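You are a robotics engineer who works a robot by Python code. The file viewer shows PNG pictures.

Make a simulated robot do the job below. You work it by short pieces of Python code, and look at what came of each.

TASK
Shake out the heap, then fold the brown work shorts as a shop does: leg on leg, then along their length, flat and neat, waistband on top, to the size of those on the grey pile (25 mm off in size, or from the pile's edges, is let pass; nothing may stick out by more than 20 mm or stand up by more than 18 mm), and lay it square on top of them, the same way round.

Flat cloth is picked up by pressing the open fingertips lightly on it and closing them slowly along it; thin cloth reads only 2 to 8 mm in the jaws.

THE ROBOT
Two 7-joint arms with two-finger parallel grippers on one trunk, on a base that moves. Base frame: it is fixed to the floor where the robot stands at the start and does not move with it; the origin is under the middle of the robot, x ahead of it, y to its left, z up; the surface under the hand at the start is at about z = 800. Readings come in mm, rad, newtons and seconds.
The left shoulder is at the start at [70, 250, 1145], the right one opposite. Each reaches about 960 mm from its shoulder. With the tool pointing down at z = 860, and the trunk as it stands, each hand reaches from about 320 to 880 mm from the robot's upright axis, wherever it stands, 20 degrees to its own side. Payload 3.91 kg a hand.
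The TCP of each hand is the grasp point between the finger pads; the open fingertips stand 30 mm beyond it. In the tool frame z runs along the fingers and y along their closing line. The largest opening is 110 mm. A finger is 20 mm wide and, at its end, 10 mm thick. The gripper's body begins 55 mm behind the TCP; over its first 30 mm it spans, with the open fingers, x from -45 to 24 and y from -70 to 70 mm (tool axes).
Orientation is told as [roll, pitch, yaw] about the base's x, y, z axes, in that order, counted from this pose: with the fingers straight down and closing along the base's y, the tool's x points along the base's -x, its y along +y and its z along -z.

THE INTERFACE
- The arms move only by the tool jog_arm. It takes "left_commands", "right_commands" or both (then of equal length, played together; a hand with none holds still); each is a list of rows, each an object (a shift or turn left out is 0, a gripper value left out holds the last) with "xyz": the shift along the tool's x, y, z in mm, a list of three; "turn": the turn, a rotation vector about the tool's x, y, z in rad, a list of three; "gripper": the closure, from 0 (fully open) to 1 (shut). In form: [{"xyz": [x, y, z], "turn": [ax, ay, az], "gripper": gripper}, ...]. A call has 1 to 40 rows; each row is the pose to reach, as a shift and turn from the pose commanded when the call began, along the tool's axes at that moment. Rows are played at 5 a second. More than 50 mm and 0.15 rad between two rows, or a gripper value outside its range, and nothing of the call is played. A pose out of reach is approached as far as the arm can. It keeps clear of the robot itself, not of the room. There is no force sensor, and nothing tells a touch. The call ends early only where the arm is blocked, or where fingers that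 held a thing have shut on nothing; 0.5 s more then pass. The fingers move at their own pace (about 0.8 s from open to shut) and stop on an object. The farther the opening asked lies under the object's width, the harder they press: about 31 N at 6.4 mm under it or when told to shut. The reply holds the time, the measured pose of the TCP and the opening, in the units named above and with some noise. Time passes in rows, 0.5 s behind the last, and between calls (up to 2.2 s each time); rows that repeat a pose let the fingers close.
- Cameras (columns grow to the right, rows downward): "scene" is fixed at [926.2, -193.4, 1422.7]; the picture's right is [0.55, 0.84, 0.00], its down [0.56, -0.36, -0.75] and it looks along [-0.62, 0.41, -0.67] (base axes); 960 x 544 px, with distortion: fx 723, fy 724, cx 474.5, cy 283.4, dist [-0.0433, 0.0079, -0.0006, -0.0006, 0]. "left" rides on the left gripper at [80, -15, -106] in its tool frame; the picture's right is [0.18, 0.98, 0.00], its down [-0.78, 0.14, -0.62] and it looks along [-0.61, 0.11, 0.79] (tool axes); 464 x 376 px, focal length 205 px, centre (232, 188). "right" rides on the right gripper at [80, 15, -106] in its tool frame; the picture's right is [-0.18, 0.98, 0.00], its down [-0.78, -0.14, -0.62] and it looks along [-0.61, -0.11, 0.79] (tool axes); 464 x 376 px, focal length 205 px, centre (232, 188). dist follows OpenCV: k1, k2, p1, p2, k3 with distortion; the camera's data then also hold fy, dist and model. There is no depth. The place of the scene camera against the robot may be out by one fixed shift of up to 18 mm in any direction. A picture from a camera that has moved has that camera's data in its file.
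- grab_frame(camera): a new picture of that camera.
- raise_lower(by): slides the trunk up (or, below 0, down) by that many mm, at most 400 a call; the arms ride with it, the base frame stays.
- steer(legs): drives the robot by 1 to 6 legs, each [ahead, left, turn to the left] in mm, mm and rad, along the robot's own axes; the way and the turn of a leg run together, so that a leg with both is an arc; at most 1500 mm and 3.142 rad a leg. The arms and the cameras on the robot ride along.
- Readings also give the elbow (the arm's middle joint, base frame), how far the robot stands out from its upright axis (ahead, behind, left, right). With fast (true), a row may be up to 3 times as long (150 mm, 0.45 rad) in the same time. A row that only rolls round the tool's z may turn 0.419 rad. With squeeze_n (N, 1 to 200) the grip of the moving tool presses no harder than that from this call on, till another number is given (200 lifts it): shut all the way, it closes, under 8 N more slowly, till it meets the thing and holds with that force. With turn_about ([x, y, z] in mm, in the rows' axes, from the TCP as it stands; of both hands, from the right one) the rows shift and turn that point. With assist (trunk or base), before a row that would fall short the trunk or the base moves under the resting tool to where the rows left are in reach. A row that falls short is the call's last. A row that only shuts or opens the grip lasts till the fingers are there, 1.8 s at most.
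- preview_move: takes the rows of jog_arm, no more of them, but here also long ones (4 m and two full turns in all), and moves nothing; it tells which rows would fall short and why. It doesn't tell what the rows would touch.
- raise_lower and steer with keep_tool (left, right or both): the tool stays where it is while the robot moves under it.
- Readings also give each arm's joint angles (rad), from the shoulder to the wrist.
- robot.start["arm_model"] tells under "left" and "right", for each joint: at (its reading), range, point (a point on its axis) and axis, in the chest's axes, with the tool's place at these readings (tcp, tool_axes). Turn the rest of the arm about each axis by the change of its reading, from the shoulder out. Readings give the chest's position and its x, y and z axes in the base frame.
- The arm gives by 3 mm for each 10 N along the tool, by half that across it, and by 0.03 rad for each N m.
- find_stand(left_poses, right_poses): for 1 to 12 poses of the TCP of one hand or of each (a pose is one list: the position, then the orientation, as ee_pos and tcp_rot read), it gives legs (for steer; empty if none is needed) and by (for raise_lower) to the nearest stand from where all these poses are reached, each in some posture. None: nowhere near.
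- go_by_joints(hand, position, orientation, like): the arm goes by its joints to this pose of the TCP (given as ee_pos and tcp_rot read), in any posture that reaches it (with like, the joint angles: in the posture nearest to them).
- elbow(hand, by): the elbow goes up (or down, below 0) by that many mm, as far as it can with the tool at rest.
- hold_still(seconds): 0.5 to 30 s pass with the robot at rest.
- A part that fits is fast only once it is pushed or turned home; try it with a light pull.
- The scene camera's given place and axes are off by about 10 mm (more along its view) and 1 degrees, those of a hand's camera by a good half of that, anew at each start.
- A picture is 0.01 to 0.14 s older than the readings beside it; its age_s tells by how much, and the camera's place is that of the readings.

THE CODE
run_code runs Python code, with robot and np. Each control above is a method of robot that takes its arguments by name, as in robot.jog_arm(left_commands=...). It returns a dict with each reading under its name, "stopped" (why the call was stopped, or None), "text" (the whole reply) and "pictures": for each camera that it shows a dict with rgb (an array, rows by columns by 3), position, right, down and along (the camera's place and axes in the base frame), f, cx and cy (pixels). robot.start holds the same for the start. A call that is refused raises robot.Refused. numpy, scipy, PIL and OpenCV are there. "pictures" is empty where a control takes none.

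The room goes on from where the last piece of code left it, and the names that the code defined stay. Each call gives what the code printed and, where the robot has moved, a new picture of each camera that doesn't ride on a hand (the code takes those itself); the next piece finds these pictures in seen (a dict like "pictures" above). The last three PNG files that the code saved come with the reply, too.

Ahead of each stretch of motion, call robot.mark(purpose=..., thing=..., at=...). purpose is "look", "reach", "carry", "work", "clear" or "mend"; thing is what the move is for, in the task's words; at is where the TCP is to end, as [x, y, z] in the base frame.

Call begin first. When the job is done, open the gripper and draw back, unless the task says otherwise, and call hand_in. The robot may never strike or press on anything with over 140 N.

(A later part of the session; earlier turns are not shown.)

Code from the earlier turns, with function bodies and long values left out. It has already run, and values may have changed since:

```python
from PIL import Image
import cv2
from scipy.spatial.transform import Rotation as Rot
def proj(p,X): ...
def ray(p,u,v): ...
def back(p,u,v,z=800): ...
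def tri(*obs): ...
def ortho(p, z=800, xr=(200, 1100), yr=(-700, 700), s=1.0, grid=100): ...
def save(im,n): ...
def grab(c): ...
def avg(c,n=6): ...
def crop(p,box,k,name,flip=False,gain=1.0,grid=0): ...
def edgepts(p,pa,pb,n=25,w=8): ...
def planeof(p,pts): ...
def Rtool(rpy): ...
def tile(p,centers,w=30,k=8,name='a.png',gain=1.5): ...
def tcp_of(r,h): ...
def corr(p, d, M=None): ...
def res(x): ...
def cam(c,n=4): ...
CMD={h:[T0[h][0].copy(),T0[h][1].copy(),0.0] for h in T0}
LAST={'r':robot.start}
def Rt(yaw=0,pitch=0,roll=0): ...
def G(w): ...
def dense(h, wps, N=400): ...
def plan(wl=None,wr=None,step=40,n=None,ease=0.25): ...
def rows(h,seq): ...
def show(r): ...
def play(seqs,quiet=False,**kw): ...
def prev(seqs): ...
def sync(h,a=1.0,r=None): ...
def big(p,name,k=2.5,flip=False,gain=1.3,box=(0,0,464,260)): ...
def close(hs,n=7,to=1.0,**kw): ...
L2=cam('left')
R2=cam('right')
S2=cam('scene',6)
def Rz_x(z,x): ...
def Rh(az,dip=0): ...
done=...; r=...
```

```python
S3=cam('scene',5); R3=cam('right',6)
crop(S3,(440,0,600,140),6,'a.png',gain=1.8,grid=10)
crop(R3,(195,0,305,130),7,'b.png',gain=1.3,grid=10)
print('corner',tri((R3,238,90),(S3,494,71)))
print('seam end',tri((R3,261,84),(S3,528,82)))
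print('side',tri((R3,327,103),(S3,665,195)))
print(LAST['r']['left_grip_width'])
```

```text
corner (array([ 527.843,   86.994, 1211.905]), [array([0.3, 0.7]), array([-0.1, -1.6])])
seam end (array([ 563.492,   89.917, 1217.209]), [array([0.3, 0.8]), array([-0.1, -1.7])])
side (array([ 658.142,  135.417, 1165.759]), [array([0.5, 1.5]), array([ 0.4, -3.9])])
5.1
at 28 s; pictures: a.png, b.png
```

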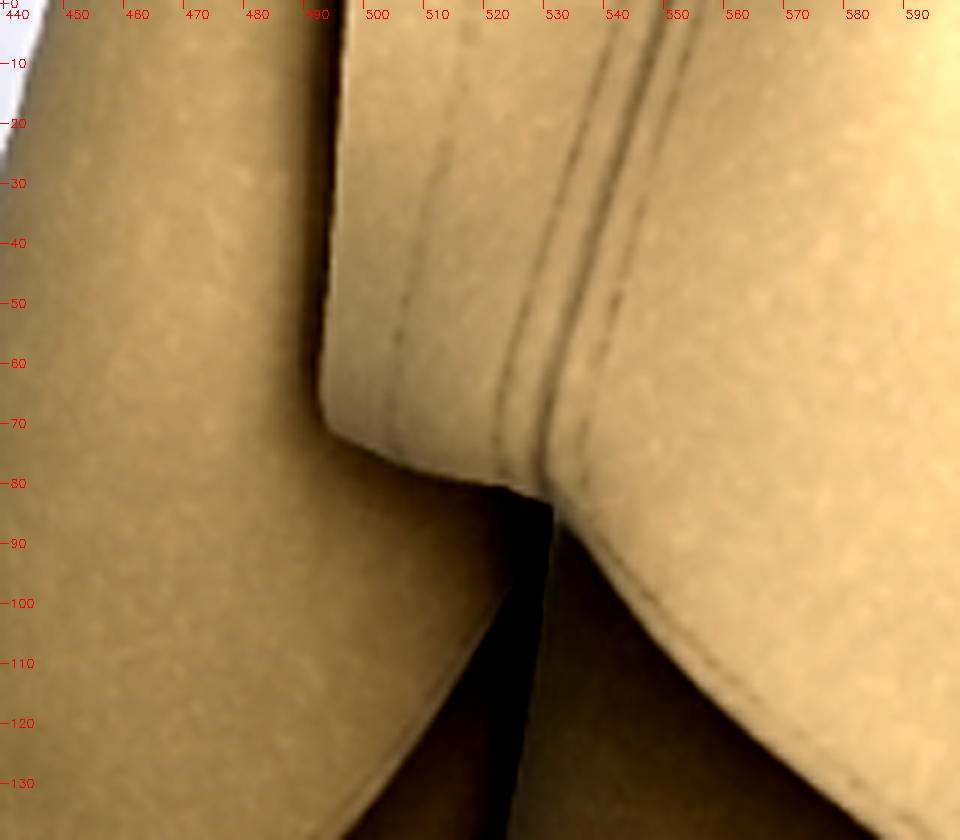

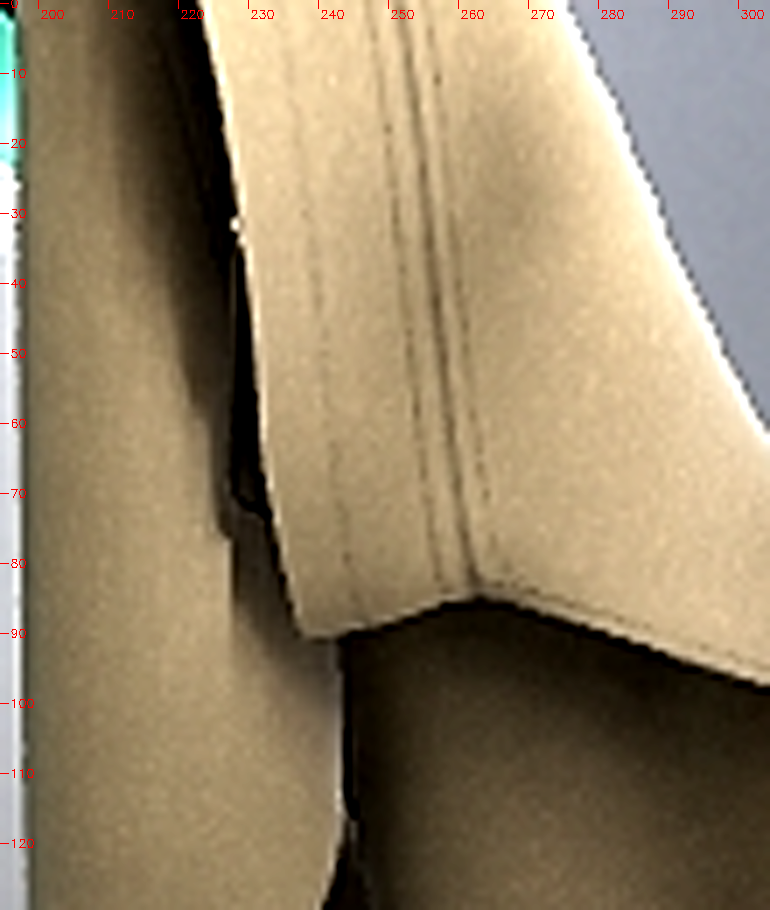

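```python
def curve3(pa,ca,pb,cb,tr=(150,900)):
    cb=np.array(cb,float);out=[]
    for q in ca:
        d=ray(pa,*q);ts=np.arange(*tr,1.);X=pa['position']+ts[:,None]*d;uv=proj(pb,X)
        dd=np.full(len(ts),1e9)
        for a,b in zip(cb[:-1],cb[1:]):
            s=np.clip((uv-a)@(b-a)/((b-a)@(b-a)),0,1);dd=np.minimum(dd,np.linalg.norm(uv-(a+s[:,None]*(b-a)),axis=1))
        i=dd.argmin();out.append(X[i]);print(q,X[i].round(),round(dd[i],1))
    return np.array(out)
crop(S3,(360,0,680,410),2.3,'a.png',gain=1.8,grid=20)
crop(R3,(180,0,340,220),4.3,'b.png',gain=1.3,grid=10)
curve3(S3,[(524,99),(515,112),(500,135),(470,165),(430,190),(385,206)],R3,[(243,90),(243,115),(238,135),(225,157),(200,178)])
print()
curve3(S3,[(497,0),(495,30),(493,65)],R3,[(224,0),(228,30),(232,65),(237,89)])
print()
curve3(S3,[(549,0),(539,32),(531,62)],R3,[(253,0),(256,40),(262,84)])
```

```text
(524, 99) [ 520.  121. 1177.] 0.0
(515, 112) [ 522.  111. 1170.] 0.1
(500, 135) [ 519.  100. 1152.] 0.1
(470, 165) [ 509.   79. 1127.] 0.0
(430, 190) [ 481.   58. 1096.] 0.0
(385, 206) [ 443.   33. 1067.] 1.8

(497, 0) [ 523.   92. 1258.] 0.1
(495, 30) [ 523.   91. 1238.] 0.0
(493, 65) [ 526.   87. 1214.] 0.1

(549, 0) [ 556.  110. 1264.] 0.0
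(539, 32) [ 560.  100. 1247.] 0.2
(531, 62) [ 563.   92. 1229.] 0.0
at 28 s; pictures: a.png, b.png
```

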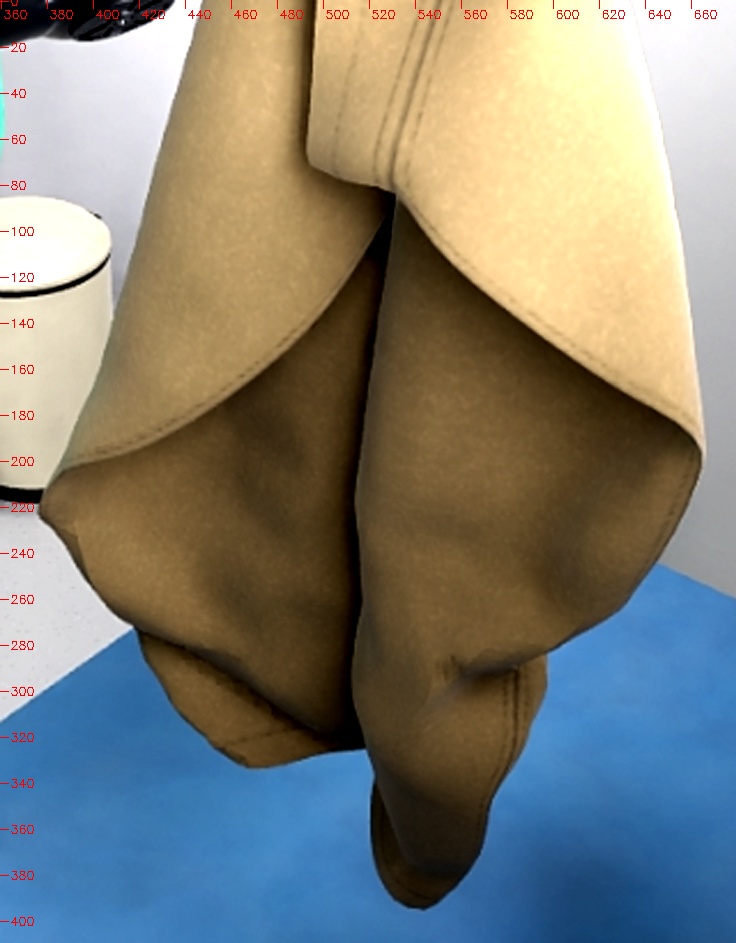

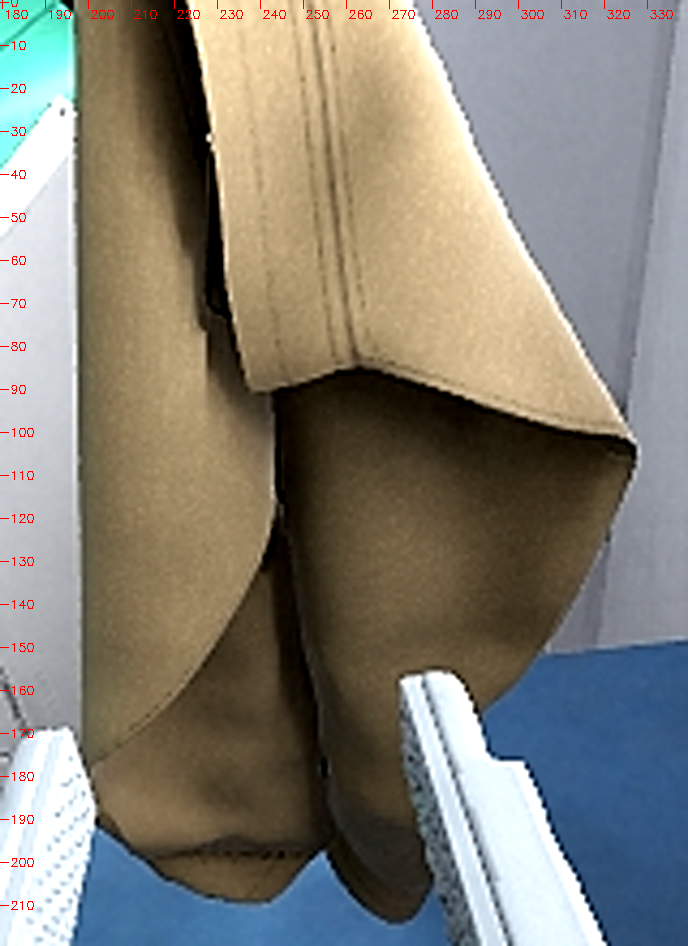

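```python
az=50; d=np.array([np.cos(np.radians(az)),np.sin(np.radians(az)),0]); nrm=np.array([-d[1],d[0],0])
Eedge=np.array([525,89,1231.]); tgtA=Eedge+6*d-12*nrm
sq=plan(wr=[((520,-60,1226),Rh(72,0),G(52)),(tgtA-72*d,Rh(az,0),G(50))])
r=prev(sq)
if 'every row' in r['text']:
    robot.mark(purpose='reach',thing='waistband corner of the brown work shorts',at=[float(a) for a in tgtA])
    r=play(sq)
    R4=cam('right'); big(R4,'b.png',k=2.5)
    S4=cam('scene')
    print(proj(R4,(528,87,1212)),proj(S4,(528,87,1212)))
```

```text
every row is in reach
left [ 513.3  139.6 1406. ] [  0.  -34.9 -54.9] w 5.1 err [-1.7 -0.4  1. ] [0.002 0.001 0.002] q [ 2.25  0.71 -1.33  1.61 -1.05  1.57 -2.97]
right [ 490.6   30.7 1231.5] [ 52.9  89.9 -77.2] w 51.0 err [-1.2 -0.   0.5] [-0.002 -0.    -0.001] q [ 2.34  0.58 -2.06  2.35 -0.04 -0.75 -0.93]
t 30.5 stopped None chest [3.9, 0.4, 1144.9]
[231.34  170.432] [494.     69.335]
at 31 s; pictures: scene, b.png
```

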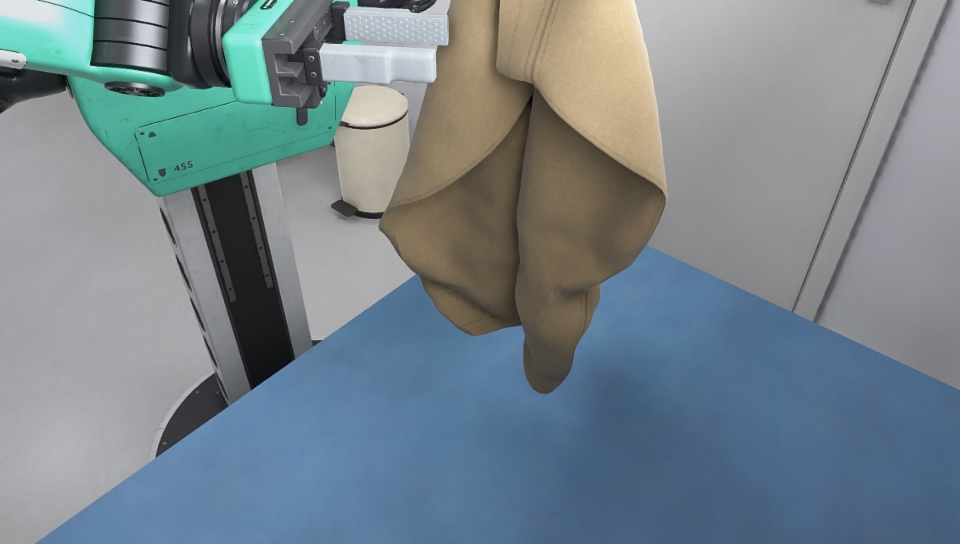

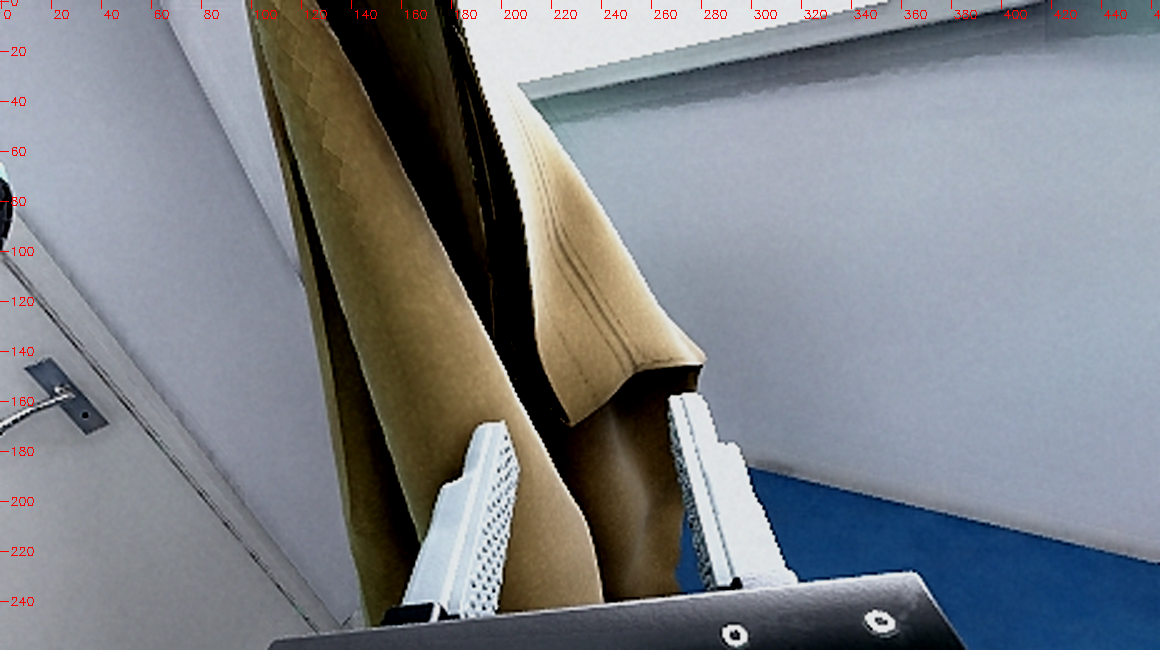

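```python
R4=cam('right',10)
q=dict(R4); q['rgb']=(255*(R4['rgb']/255.)**0.45).astype(np.uint8)
im=q['rgb'].copy()
crop(q,(140,0,300,200),5,'b.png',grid=10)
im=np.array(Image.open('b.png'))
M=CMD['right'][1]
for sy in (-25,25):
    pp=[proj(R4,tgtA+M@np.array([x,sy*f,z])) for x,f,z in [(10,1,30),(-10,1,30),(-10,1.4,30),(10,1.4,30),(10,1,30)]]
    cv2.polylines(im,[((np.array(pp)-[140,0]+.5)*5).astype(np.int32)],False,(0,255,0),1)
save(im,'b.png')
print(tri((R4,227.5,170),(S4,497,71)),tri((R4,254,148),(S4,531,82)))
```

```text
(array([ 526.773,   91.164, 1210.381]), [array([0.6, 1. ]), array([ 0.8, -1.5])]) (array([ 565.969,   91.202, 1217.563]), [array([0.5, 0.8]), array([ 0.7, -1.3])])
at 31 s; pictures: b.png
```

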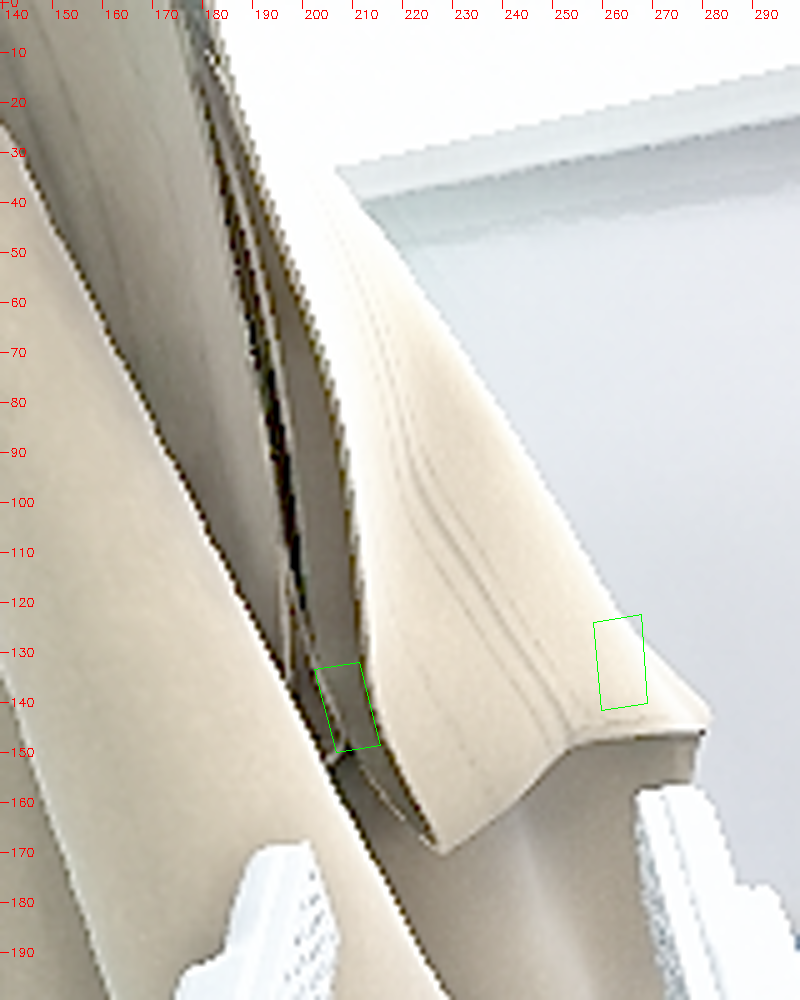

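```python
R4=cam('right',24)
q=dict(R4); q['rgb']=np.clip(255*(R4['rgb']/110.)**0.7,0,255).astype(np.uint8)
crop(q,(170,70,250,185),9,'b.png',grid=10)
for uv in [(207,148),(206,152),(211,152),(203,128),(213,140),(197,120)]:
    print(uv,[(lambda X:(X.round().tolist(),round((X-tgtA)@d),round((X-tgtA)@nrm)))(back(R4,*uv,z)) for z in (1205,1215,1225,1240)])
```

```text
(207, 148) [([550.0, 166.0, 1205.0], 69, 43), ([540.0, 147.0, 1215.0], 48, 38), ([530.0, 128.0, 1225.0], 27, 34), ([515.0, 99.0, 1240.0], -5, 27)]
(206, 152) [([542.0, 158.0, 1205.0], 58, 43), ([533.0, 139.0, 1215.0], 38, 38), ([523.0, 121.0, 1225.0], 17, 34), ([509.0, 93.0, 1240.0], -13, 27)]
(211, 152) [([546.0, 152.0, 1205.0], 55, 36), ([536.0, 134.0, 1215.0], 36, 32), ([527.0, 116.0, 1225.0], 16, 28), ([512.0, 89.0, 1240.0], -14, 22)]
(203, 128) [([587.0, 233.0, 1205.0], 144, 57), ([574.0, 208.0, 1215.0], 117, 51), ([561.0, 184.0, 1225.0], 90, 45), ([541.0, 147.0, 1240.0], 48, 37)]
(213, 140) [([569.0, 179.0, 1205.0], 91, 36), ([557.0, 159.0, 1215.0], 68, 32), ([546.0, 139.0, 1225.0], 45, 28), ([528.0, 108.0, 1240.0], 11, 22)]
(197, 120) [([604.0, 278.0, 1205.0], 189, 73), ([589.0, 249.0, 1215.0], 158, 66), ([574.0, 221.0, 1225.0], 127, 59), ([553.0, 178.0, 1240.0], 80, 48)]
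at 31 s; pictures: b.png
```

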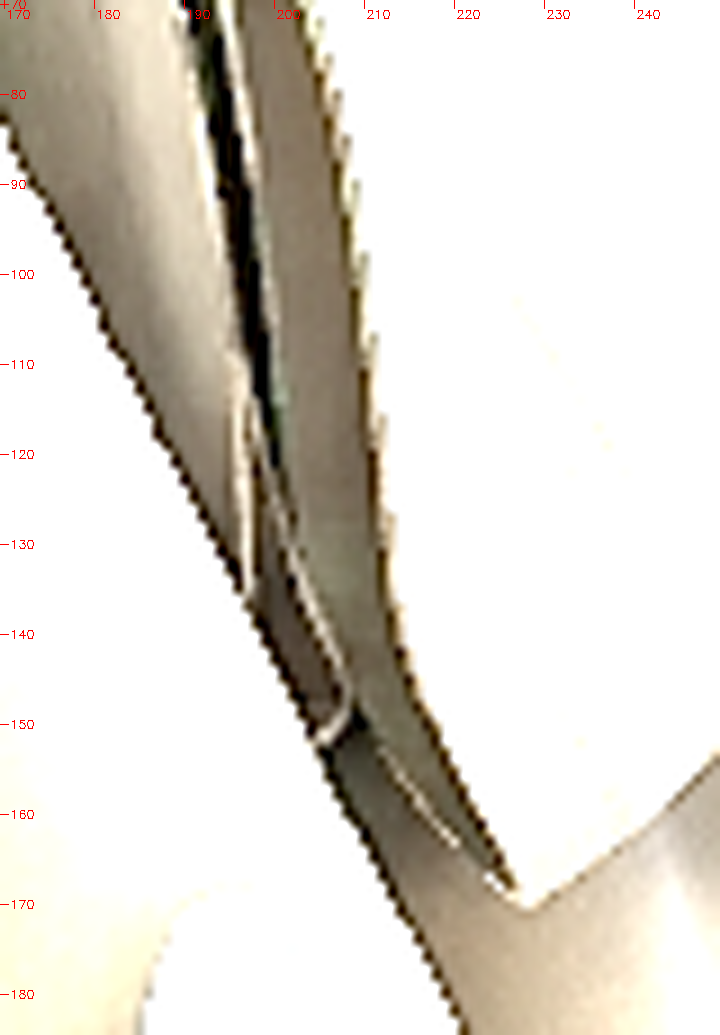

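```python
def fA(dd,nn,z): 
    X=tgtA+dd*d+nn*nrm; X[2]=z; return X
off=CMD['right'][0]-np.array(LAST['r']['right_ee_pos']); print(off)
sq=plan(wr=[(fA(-45,2,1218)+off,),(fA(-24,2.5,1217)+off,),(fA(2,-14,1227)+off,Rh(46,0))],n=11)
r=play(sq,quiet=True)
R5=cam('right',4); q=dict(R5); q['rgb']=(255*(R5['rgb']/255.)**0.6).astype(np.uint8); crop(q,(130,60,330,240),4,'a.png',grid=10)
```

```text
[ 1.169  0.028 -0.5  ]
at 37 s; pictures: scene, a.png
```

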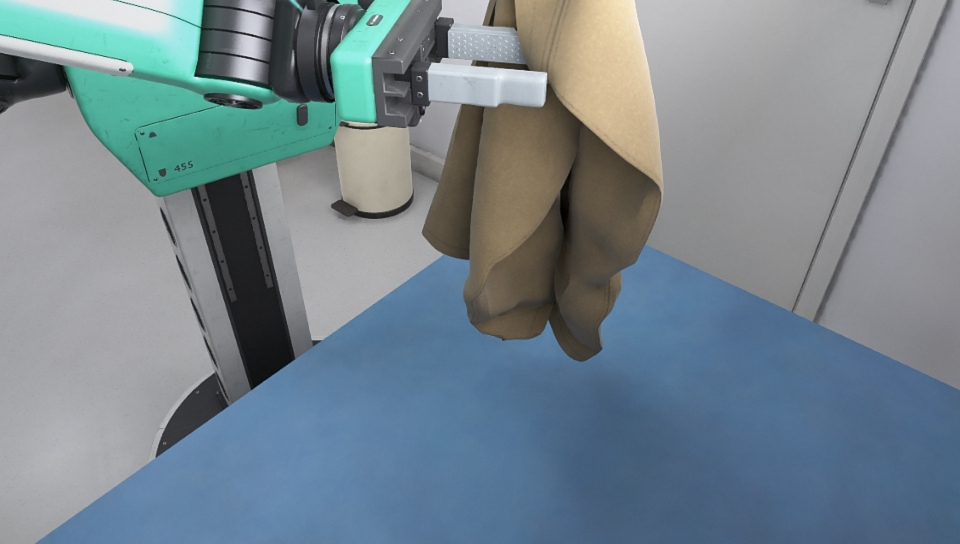

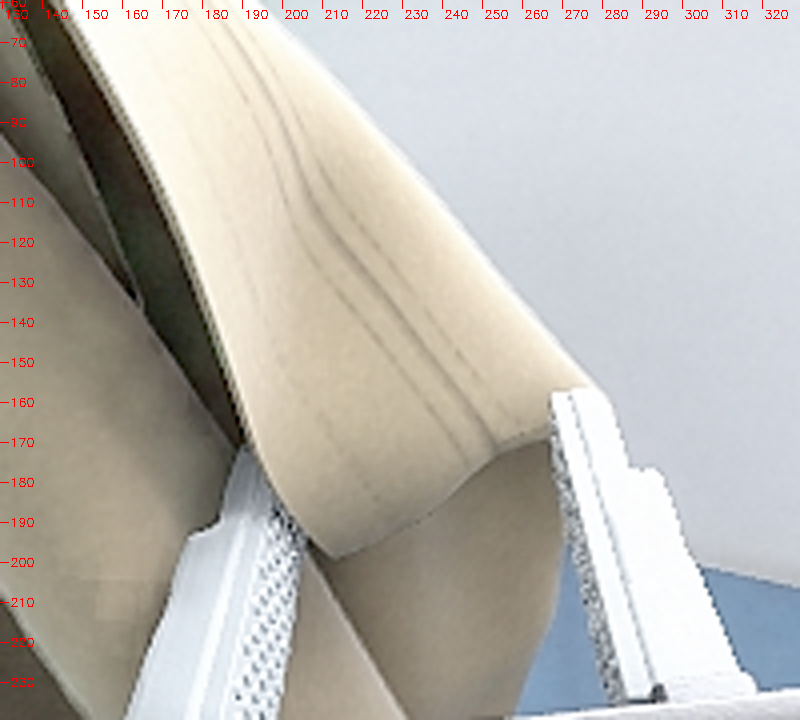

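```python
S5=cam('scene',3); R5=cam('right',3)
crop(S5,(440,0,620,140),6,'a.png',gain=1.6,grid=10)
p,M=tcp_of(LAST['r'],'right')
for uv in [(212,199),(253,172),(190,168)]:
    for z in (1210,1217,1225,1240,1250):
        X=back(R5,*uv,z); print(uv,z,X.round(),(M.T@(X-p)).round(),proj(S5,X).round())
```

```text
(212, 199) 1210 [ 550.  113. 1210.] [-18. -24.  24.] [542.  75.]
(212, 199) 1217 [ 545.  105. 1217.] [-11. -22.  16.] [530.  66.]
(212, 199) 1225 [ 541.   96. 1225.] [ -3. -19.   6.] [516.  55.]
(212, 199) 1240 [ 532.   80. 1240.] [ 12. -14. -12.] [489.  34.]
(212, 199) 1250 [ 526.   69. 1250.] [ 22. -11. -24.] [470.  20.]
(253, 172) 1210 [ 598.  109. 1210.] [-18.  13.  56.] [583. 103.]
(253, 172) 1217 [ 591.  102. 1217.] [-11.  13.  45.] [568.  92.]
(253, 172) 1225 [ 583.   93. 1225.] [-3. 13. 33.] [550.  79.]
(253, 172) 1240 [ 567.   77. 1240.] [12. 13. 11.] [517.  54.]
(253, 172) 1250 [ 557.   67. 1250.] [22. 13. -4.] [494.  36.]
(190, 168) 1210 [ 568.  173. 1210.] [-18. -53.  81.] [625.  64.]
(190, 168) 1217 [ 563.  162. 1217.] [-11. -49.  69.] [609.  56.]
(190, 168) 1225 [ 557.  149. 1225.] [ -3. -44.  55.] [590.  46.]
(190, 168) 1240 [ 545.  124. 1240.] [ 12. -35.  30.] [553.  27.]
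(190, 168) 1250 [ 538.  107. 1250.] [ 22. -29.  12.] [528.  14.]
at 40 s; pictures: a.png
```

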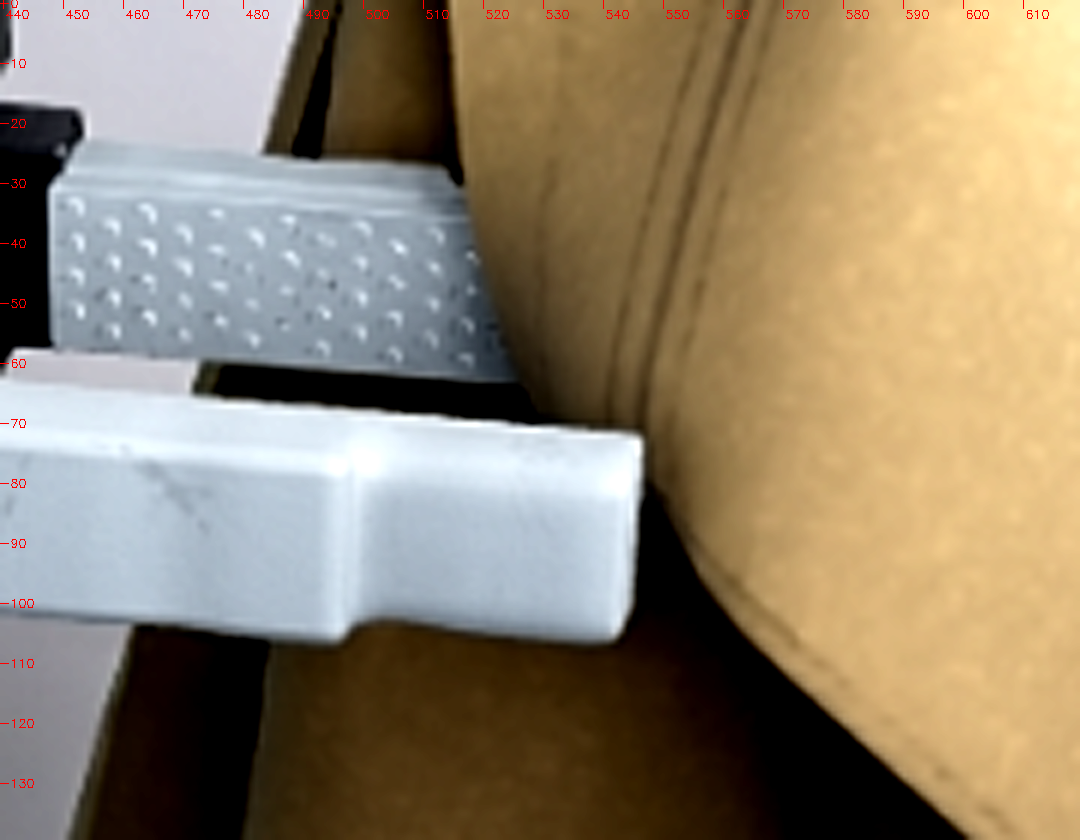

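```python
p0,M0,g0=CMD['right']
seq=[]
for i in range(7):
    a=min(1,(i+1)/3); b=min(1,(i+0.6)/5.5)
    seq.append((p0+M0@np.array([6*a,6*a,15*a]),M0,g0+(1-g0)*b))
r=play({'right':seq})
R5=cam('right',4); q=dict(R5); q['rgb']=(255*(R5['rgb']/255.)**0.6).astype(np.uint8); crop(q,(130,60,330,240),4,'a.png',grid=10)
```

```text
left [ 513.4  140.1 1405.9] [  0.  -34.9 -54.8] w 5.1 err [-1.6  0.1  0.9] [0.002 0.001 0.004] q [ 2.25  0.71 -1.33  1.61 -1.05  1.57 -2.97]
right [ 565.    84.6 1233.8] [ 96.5  89.8 -37.3] w 3.9 err [-1.  -0.5  1.3] [-0.002 -0.003  0.004] q [ 2.27  0.4  -2.05  2.1  -0.01 -0.74 -0.92]
t 42.8 stopped None chest [4.2, 0.7, 1144.8]
at 45 s; pictures: scene, a.png
```

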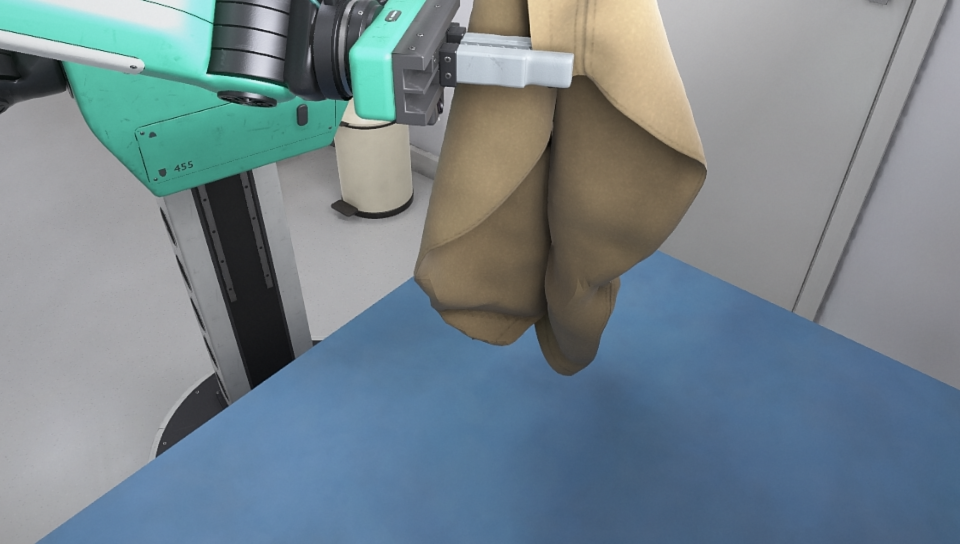

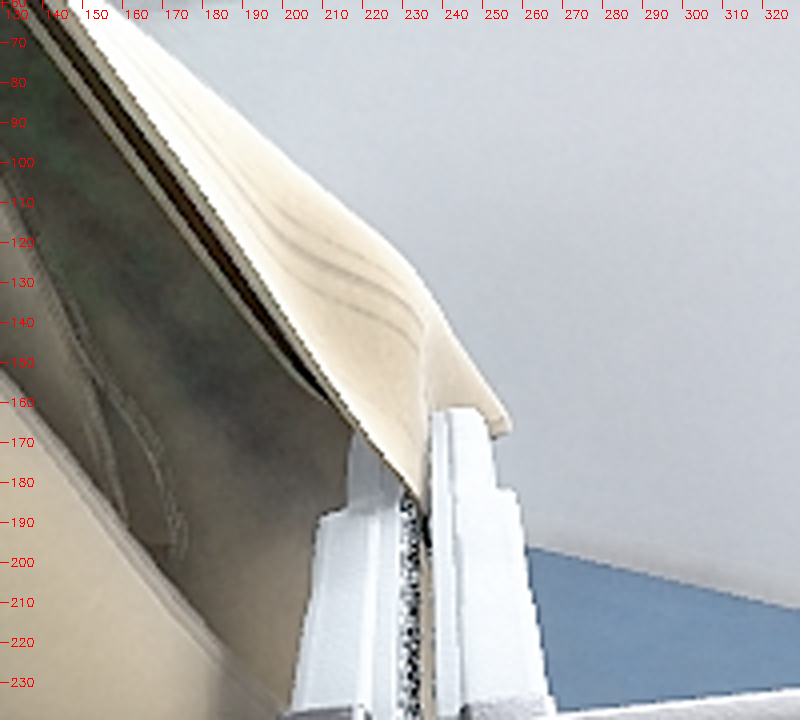

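```python
import copy
def chain(parts):
    # preview consecutive plans as one
    keep=copy.deepcopy(CMD); out={'left':[],'right':[]}; sqs=[]
    for kw in parts:
        s=plan(**kw); n=len(next(iter(s.values()))); sqs.append(s)
        for h in out:
            out[h]+= s[h] if h in s else [tuple(CMD[h])]*n
            if h in s: CMD[h]=[np.array(s[h][-1][0]),s[h][-1][1],s[h][-1][2]]
    for h in keep: CMD[h]=keep[h]
    r=prev(out); return sqs,'every row' in r['text']
parts=[dict(wl=[((565,158,1350),Rt(-45,-30))],wr=[((575,5,1325),Rh(80,45))]),
       dict(wl=[((565,165,1356),None,G(45))],n=3),
       dict(wl=[((550,270,1350),Rt(5,-10),G(55)),((540,370,1230),Rh(-100,62),G(60)),((545,370,1070),Rh(-90,15),G(60))],
            wr=[((575,5,1345),Rh(85,58)),((575,5,1375),Rh(88,72)),((575,5,1390),Rh(90,80))])]
sqs,ok=chain(parts); print([len(next(iter(s.values()))) for s in sqs])
if ok:
    robot.mark(purpose='work',thing='hand the brown work shorts over to the right hand',at=[575,5,1325])
    r=play(sqs[0]); r=play(sqs[1],quiet=True)
    robot.mark(purpose='reach',thing='second waistband corner of the brown work shorts',at=[545,370,1070])
    r=play(sqs[2])
    L6=cam('left'); big(L6,'a.png',k=2.5)
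    R6=cam('right'); big(R6,'b.png',k=2)
```

```text
every row is in reach
[11, 3, 36]
left [ 562.9  157.7 1351. ] [  0.1 -30.  -45.2] w 5.0 err [-2.1 -0.3  1. ] [ 0.001 -0.002 -0.003] q [ 2.21  0.72 -1.44  1.61 -1.16  1.55 -2.9 ]
right [ 573.8    3.8 1326.1] [  0.2  45.2 -99.8] w 3.9 err [-1.2 -1.2  1.1] [ 0.003 -0.003  0.001] q [ 2.59  0.39 -2.23  1.53 -0.13  0.91 -0.79]
t 48.0 stopped None chest [4.2, 0.4, 1145.0]
left [ 544.2  368.9 1070.9] [-0.7 74.9 89.2] w 59.5 err [-0.8 -1.1  0.9] [ 0.002 -0.003 -0.002] q [ 1.92  1.32 -2.05  1.63 -0.16  1.26 -1.65]
right [ 574.1    4.5 1391.1] [  0.   10.2 -90. ] w 3.9 err [-0.9 -0.5  1.1] [ 0.003 -0.    -0.   ] q [ 2.56  0.08 -2.15  0.99 -0.41  1.7  -0.8 ]
t 58.0 stopped None chest [4.0, 2.2, 1144.6]
at 59 s; pictures: scene, a.png, b.png
```

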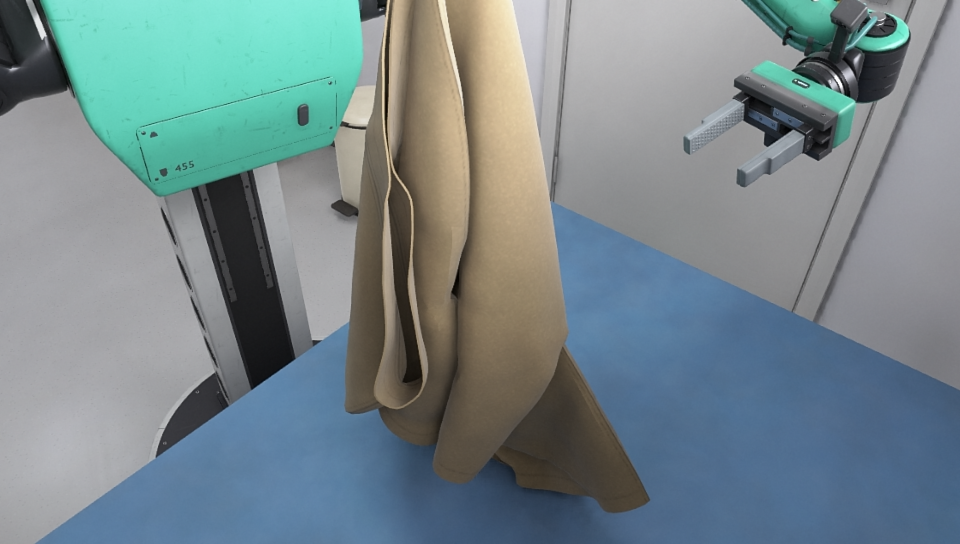

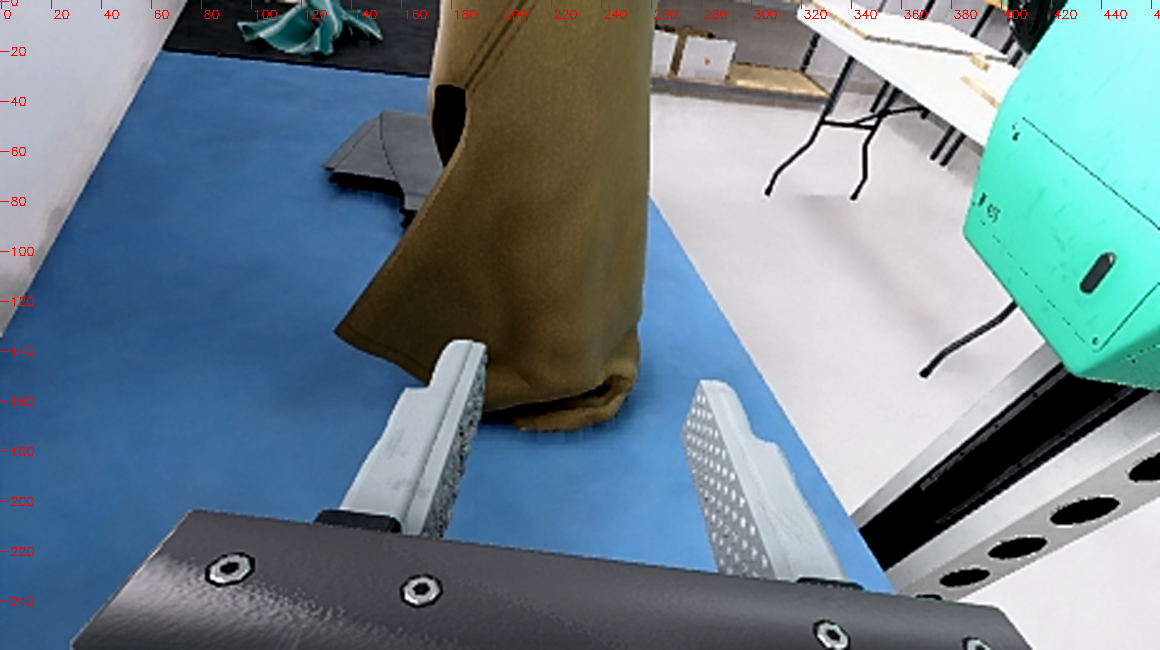

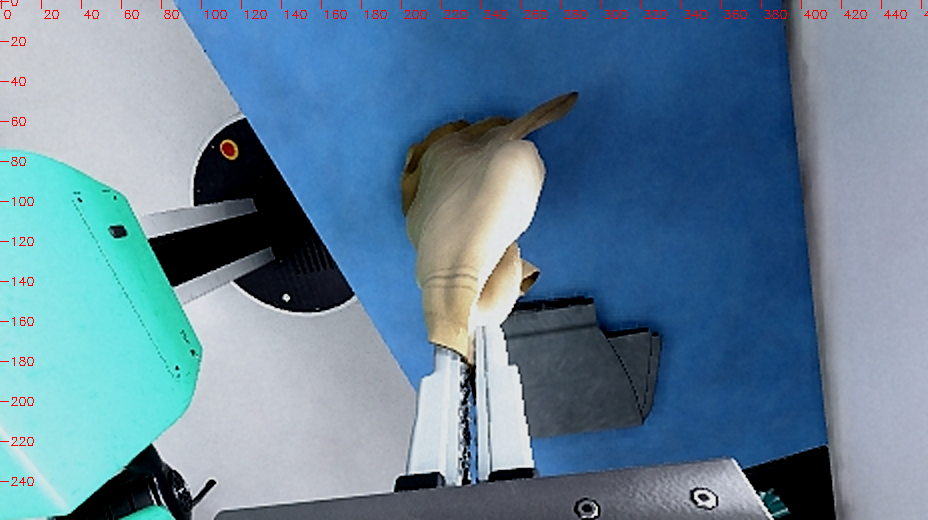

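```python
S6=cam('scene'); 
for z in (980,1000,1020,1040):
    X=back(S6,398,406,z); print(X.round(),np.linalg.norm(X-[575,10,1375]).round(),proj(R6,X).round(),proj(L6,X).round())
crop(S6,(320,150,520,500),3,'a.png',gain=1.6,grid=20)
def spin(M,deg): return M@Rot.from_rotvec([0,0,np.radians(deg)]).as_matrix()
for z,a in ((1470,125),(1450,120),(1430,115)):
    sq=plan(wr=[((570,20,z-15),spin(Rh(85,72),-a/2)),((565,35,z),spin(Rh(80,68),-a))]); print(z,a); prev(sq)
```

```text
[579. -35. 980.] 398.0 [243. 129.] [217.  57.]
[ 595.  -42. 1000.] 379.0 [250. 132.] [212.  43.]
[ 610.  -49. 1020.] 361.0 [257. 136.] [205.  29.]
[ 625.  -55. 1040.] 345.0 [264. 140.] [198.  13.]
1470 125
every row is in reach
1450 120
every row is in reach
1430 115
every row is in reach
at 59 s; pictures: scene, a.png
```

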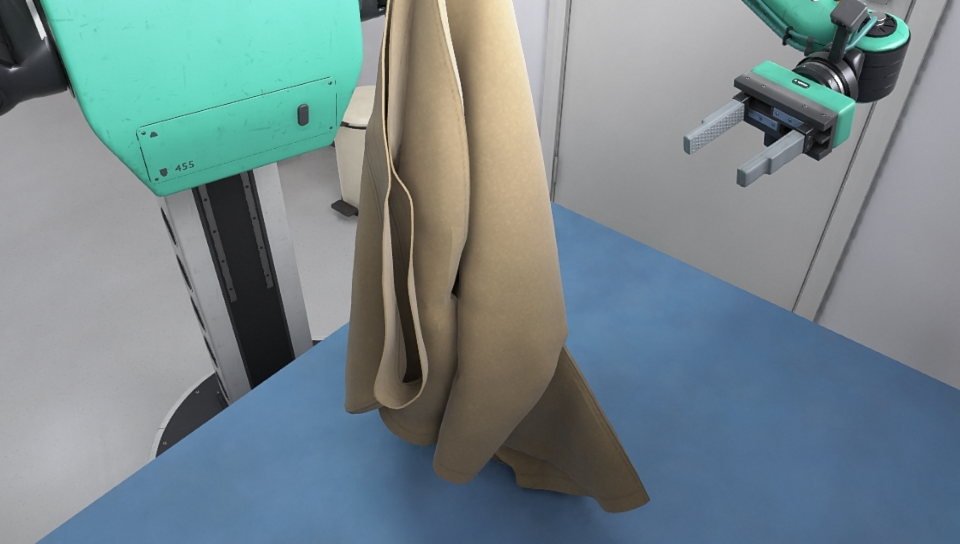

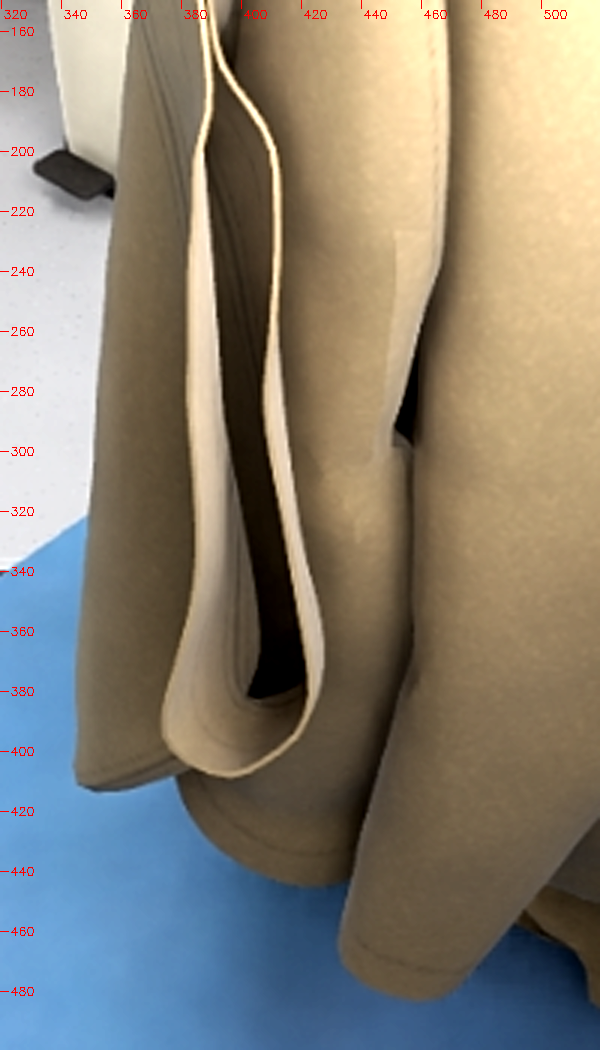

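```python
sq=plan(wr=[((570,20,1460),spin(Rh(85,72),-55)),((565,35,1472),spin(Rh(80,68),-122))],wl=[((552,345,1095),Rh(-90,8)),((560,310,1110),Rh(-90,3),G(75))])
r=prev(sq)
if 'every row' in r['text']:
    robot.mark(purpose='reach',thing='second waistband corner of the brown work shorts',at=[560,310,1110])
    r=play(sq)
    L7=cam('left',2); big(L7,'a.png',k=2.5)
    R7=cam('right',2); big(R7,'b.png',k=2)
```

```text
every row is in reach
left [ 558.7  309.5 1110.8] [-1.8 86.7 88. ] w 73.7 err [-1.3 -0.5  0.8] [ 0.005 -0.002 -0.004] q [ 1.87  1.25 -2.    1.68  0.08  1.16 -1.72]
right [ 563.3   34.1 1473.2] [ 19.2 -11.4  20. ] w 3.9 err [-1.7 -0.9  1.2] [ 0.004  0.002 -0.001] q [ 2.44  0.08 -1.71  0.79 -0.65  1.77 -2.6 ]
t 64.1 stopped None chest [4.1, 2.1, 1145.0]
at 67 s; pictures: scene, a.png, b.png
```

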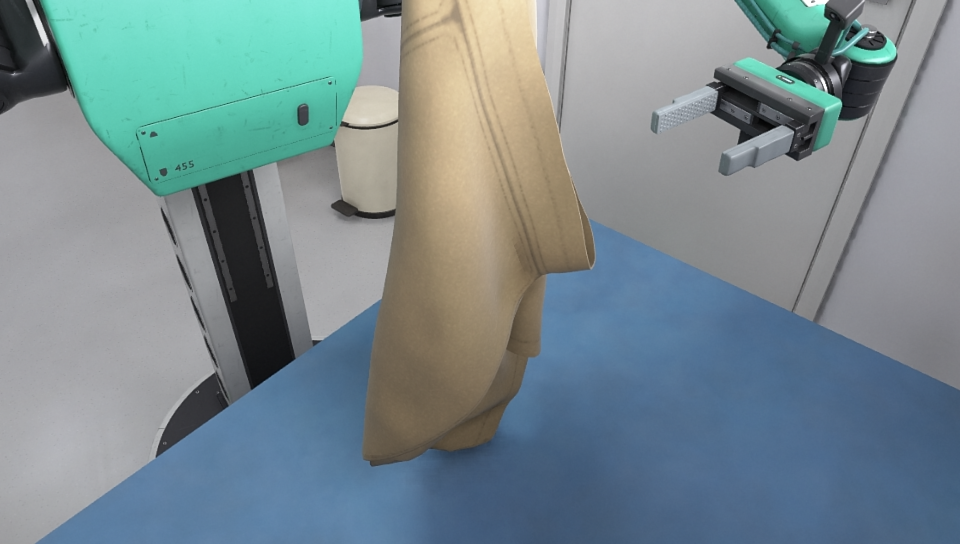

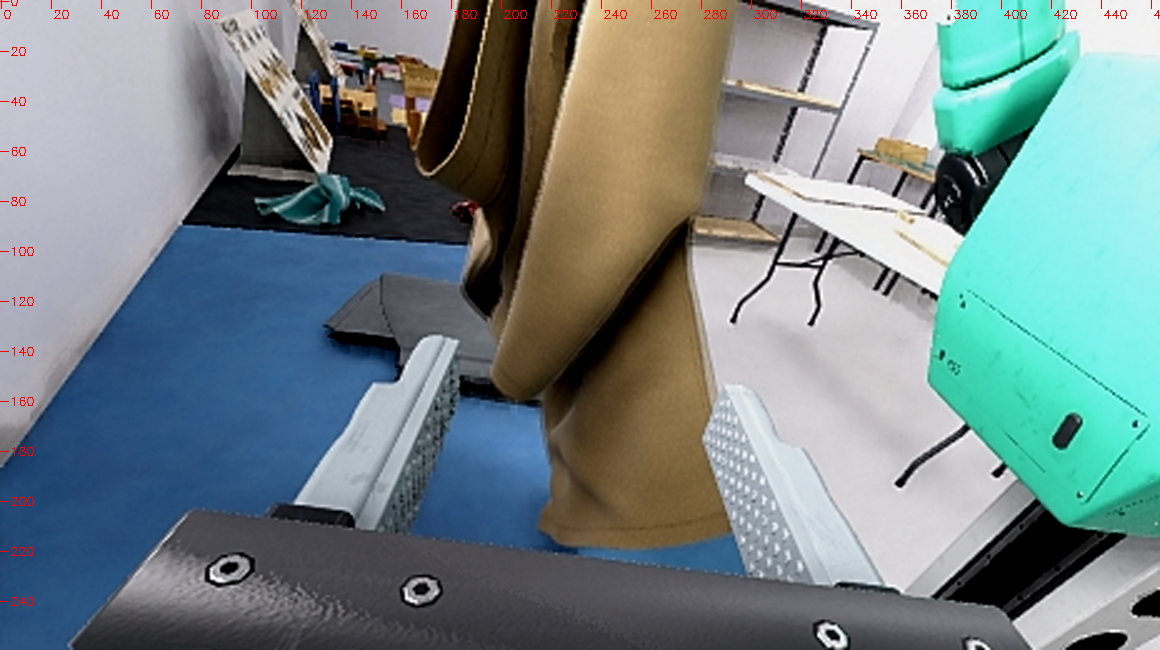

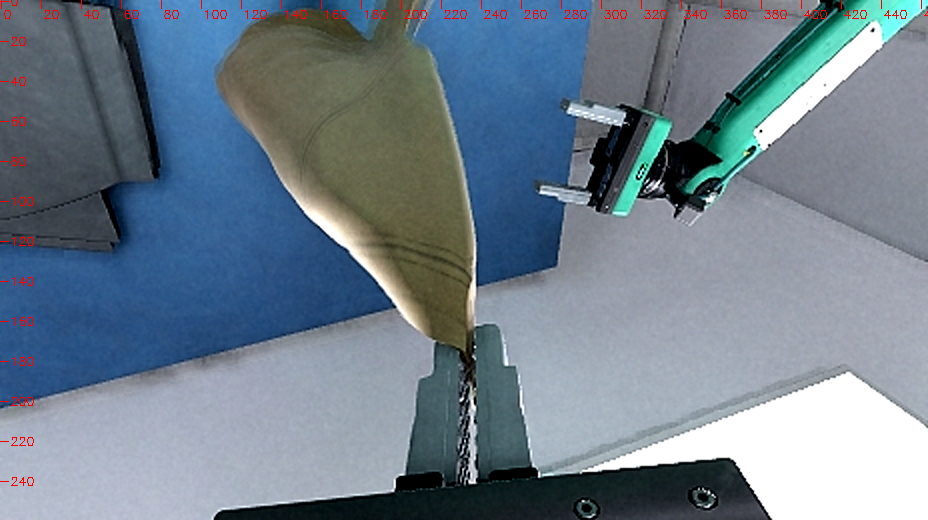

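```python
S7=cam('scene',1); L7=cam('left',1); 
tile(S7,[(570,235)],w=50,k=7,name='a.png'); 
q=dict(L7); q['rgb']=(255*(L7['rgb']/255.)**0.7).astype(np.uint8)
tile(q,[(190,45)],w=45,k=8,name='b.png')
print(tri((L7,171,70),(S7,591,268)))
print(tri((L7,189,80),(S7,545,274)))
curve3(S7,[(589,260),(584,235),(579,205),(573,180)],L7,[(168,66),(167,55),(174,35),(178,15),(181,0)])
curve3(S7,[(595,255),(593,235),(585,212)],L7,[(176,69),(186,52),(189,35),(193,10),(195,0)])
```

```text
(array([ 644.566,   91.13 , 1110.532]), [array([ 0.2, -0.1]), array([0.3, 0.3])])
(array([ 622.245,   70.357, 1097.56 ]), [array([ 0.9, -0.5]), array([1.5, 1.6])])
(589, 260) [ 652.   81. 1127.] 0.3
(584, 235) [ 645.   80. 1144.] 0.1
(579, 205) [ 640.   77. 1166.] 0.2
(573, 180) [ 635.   74. 1183.] 0.6
(595, 255) [ 638.  100. 1114.] 1.3
(593, 235) [ 630.  103. 1125.] 0.2
(585, 212) [ 623.   99. 1142.] 0.1
at 67 s; pictures: a.png, b.png
```

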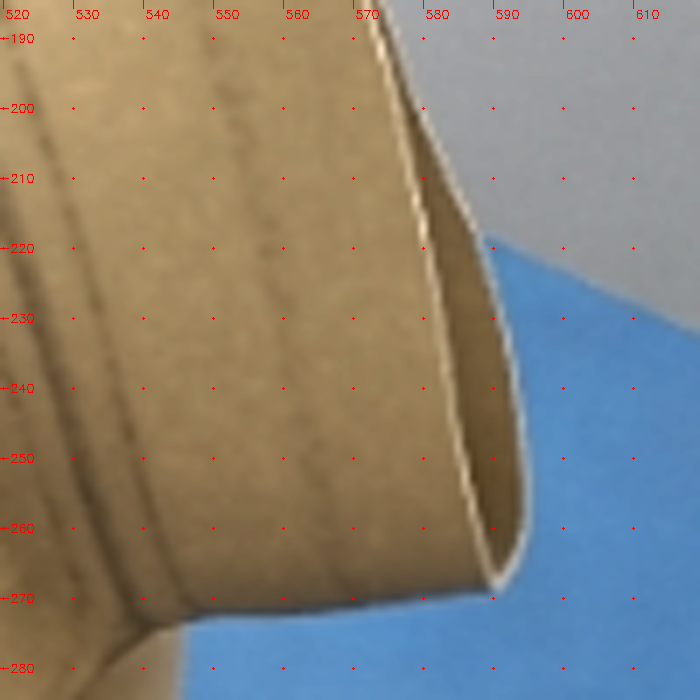

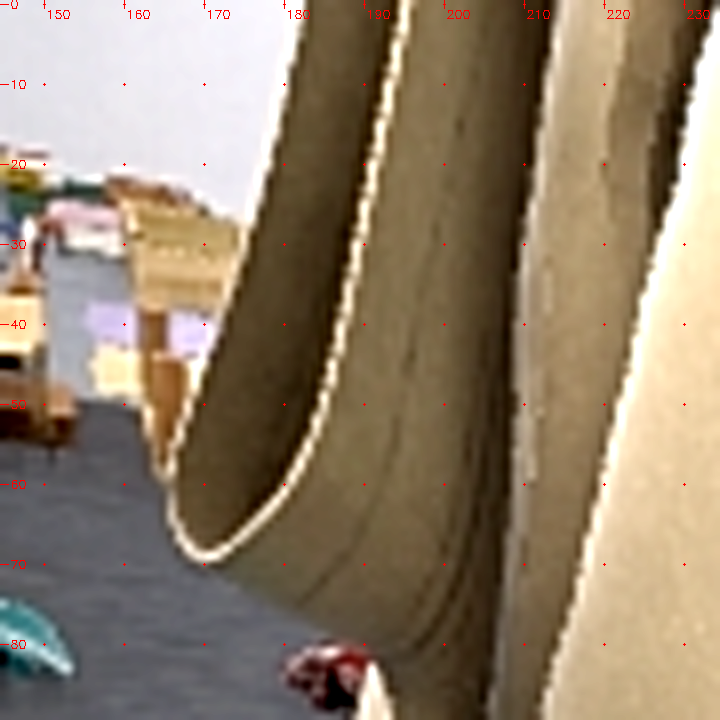

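```python
print(tri((L7,195,81),(S7,541,274)), tri((L7,207,159),(S7,535,356)))
RB=Rh(-135,14); zB=RB[:,2]; tgtB=np.array([640,91,1123.])-2*zB
parts=[dict(wl=[((660,225,1135),Rh(-118,10),G(60)),(tgtB-55*zB,RB,G(52))]),dict(wl=[(tgtB,RB,G(50))],n=5)]
sqs,ok=chain(parts)
if ok:
    robot.mark(purpose='reach',thing='second waistband corner of the brown work shorts',at=[float(a) for a in tgtB])
    r=play(sqs[0])
    L8=cam('left',2); S8=cam('scene',1); q=dict(L8); q['rgb']=(255*(L8['rgb']/255.)**0.7).astype(np.uint8); crop(q,(130,20,330,240),4,'a.png',grid=10)
    print(proj(L8,(644.5,91,1110.5)),proj(S8,(644.5,91,1110.5)))
```

```text
(array([ 615.78 ,   69.585, 1095.963]), [array([-0.7,  0.4]), array([-1. , -1.2])]) (array([586.752,  91.747, 974.72 ]), [array([-2.2,  0.9]), array([-3.6, -3.4])])
every row is in reach
left [ 678.1  129.1 1138. ] [ 1.1 75.9 46.2] w 52.7 err [-1.  -1.   1.2] [0.004 0.002 0.002] q [ 1.75  0.34 -1.92  0.73  0.03  1.98 -1.75]
right [ 563.    34.1 1473.6] [ 19.2 -11.4  20. ] w 3.9 err [-2.  -0.9  1.6] [ 0.004  0.002 -0.001] q [ 2.46  0.08 -1.74  0.8  -0.62  1.76 -2.61]
t 69.2 stopped None chest [5.5, 1.1, 1144.8]
[227.46  156.613] [591.067 268.313]
at 70 s; pictures: scene, a.png
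```

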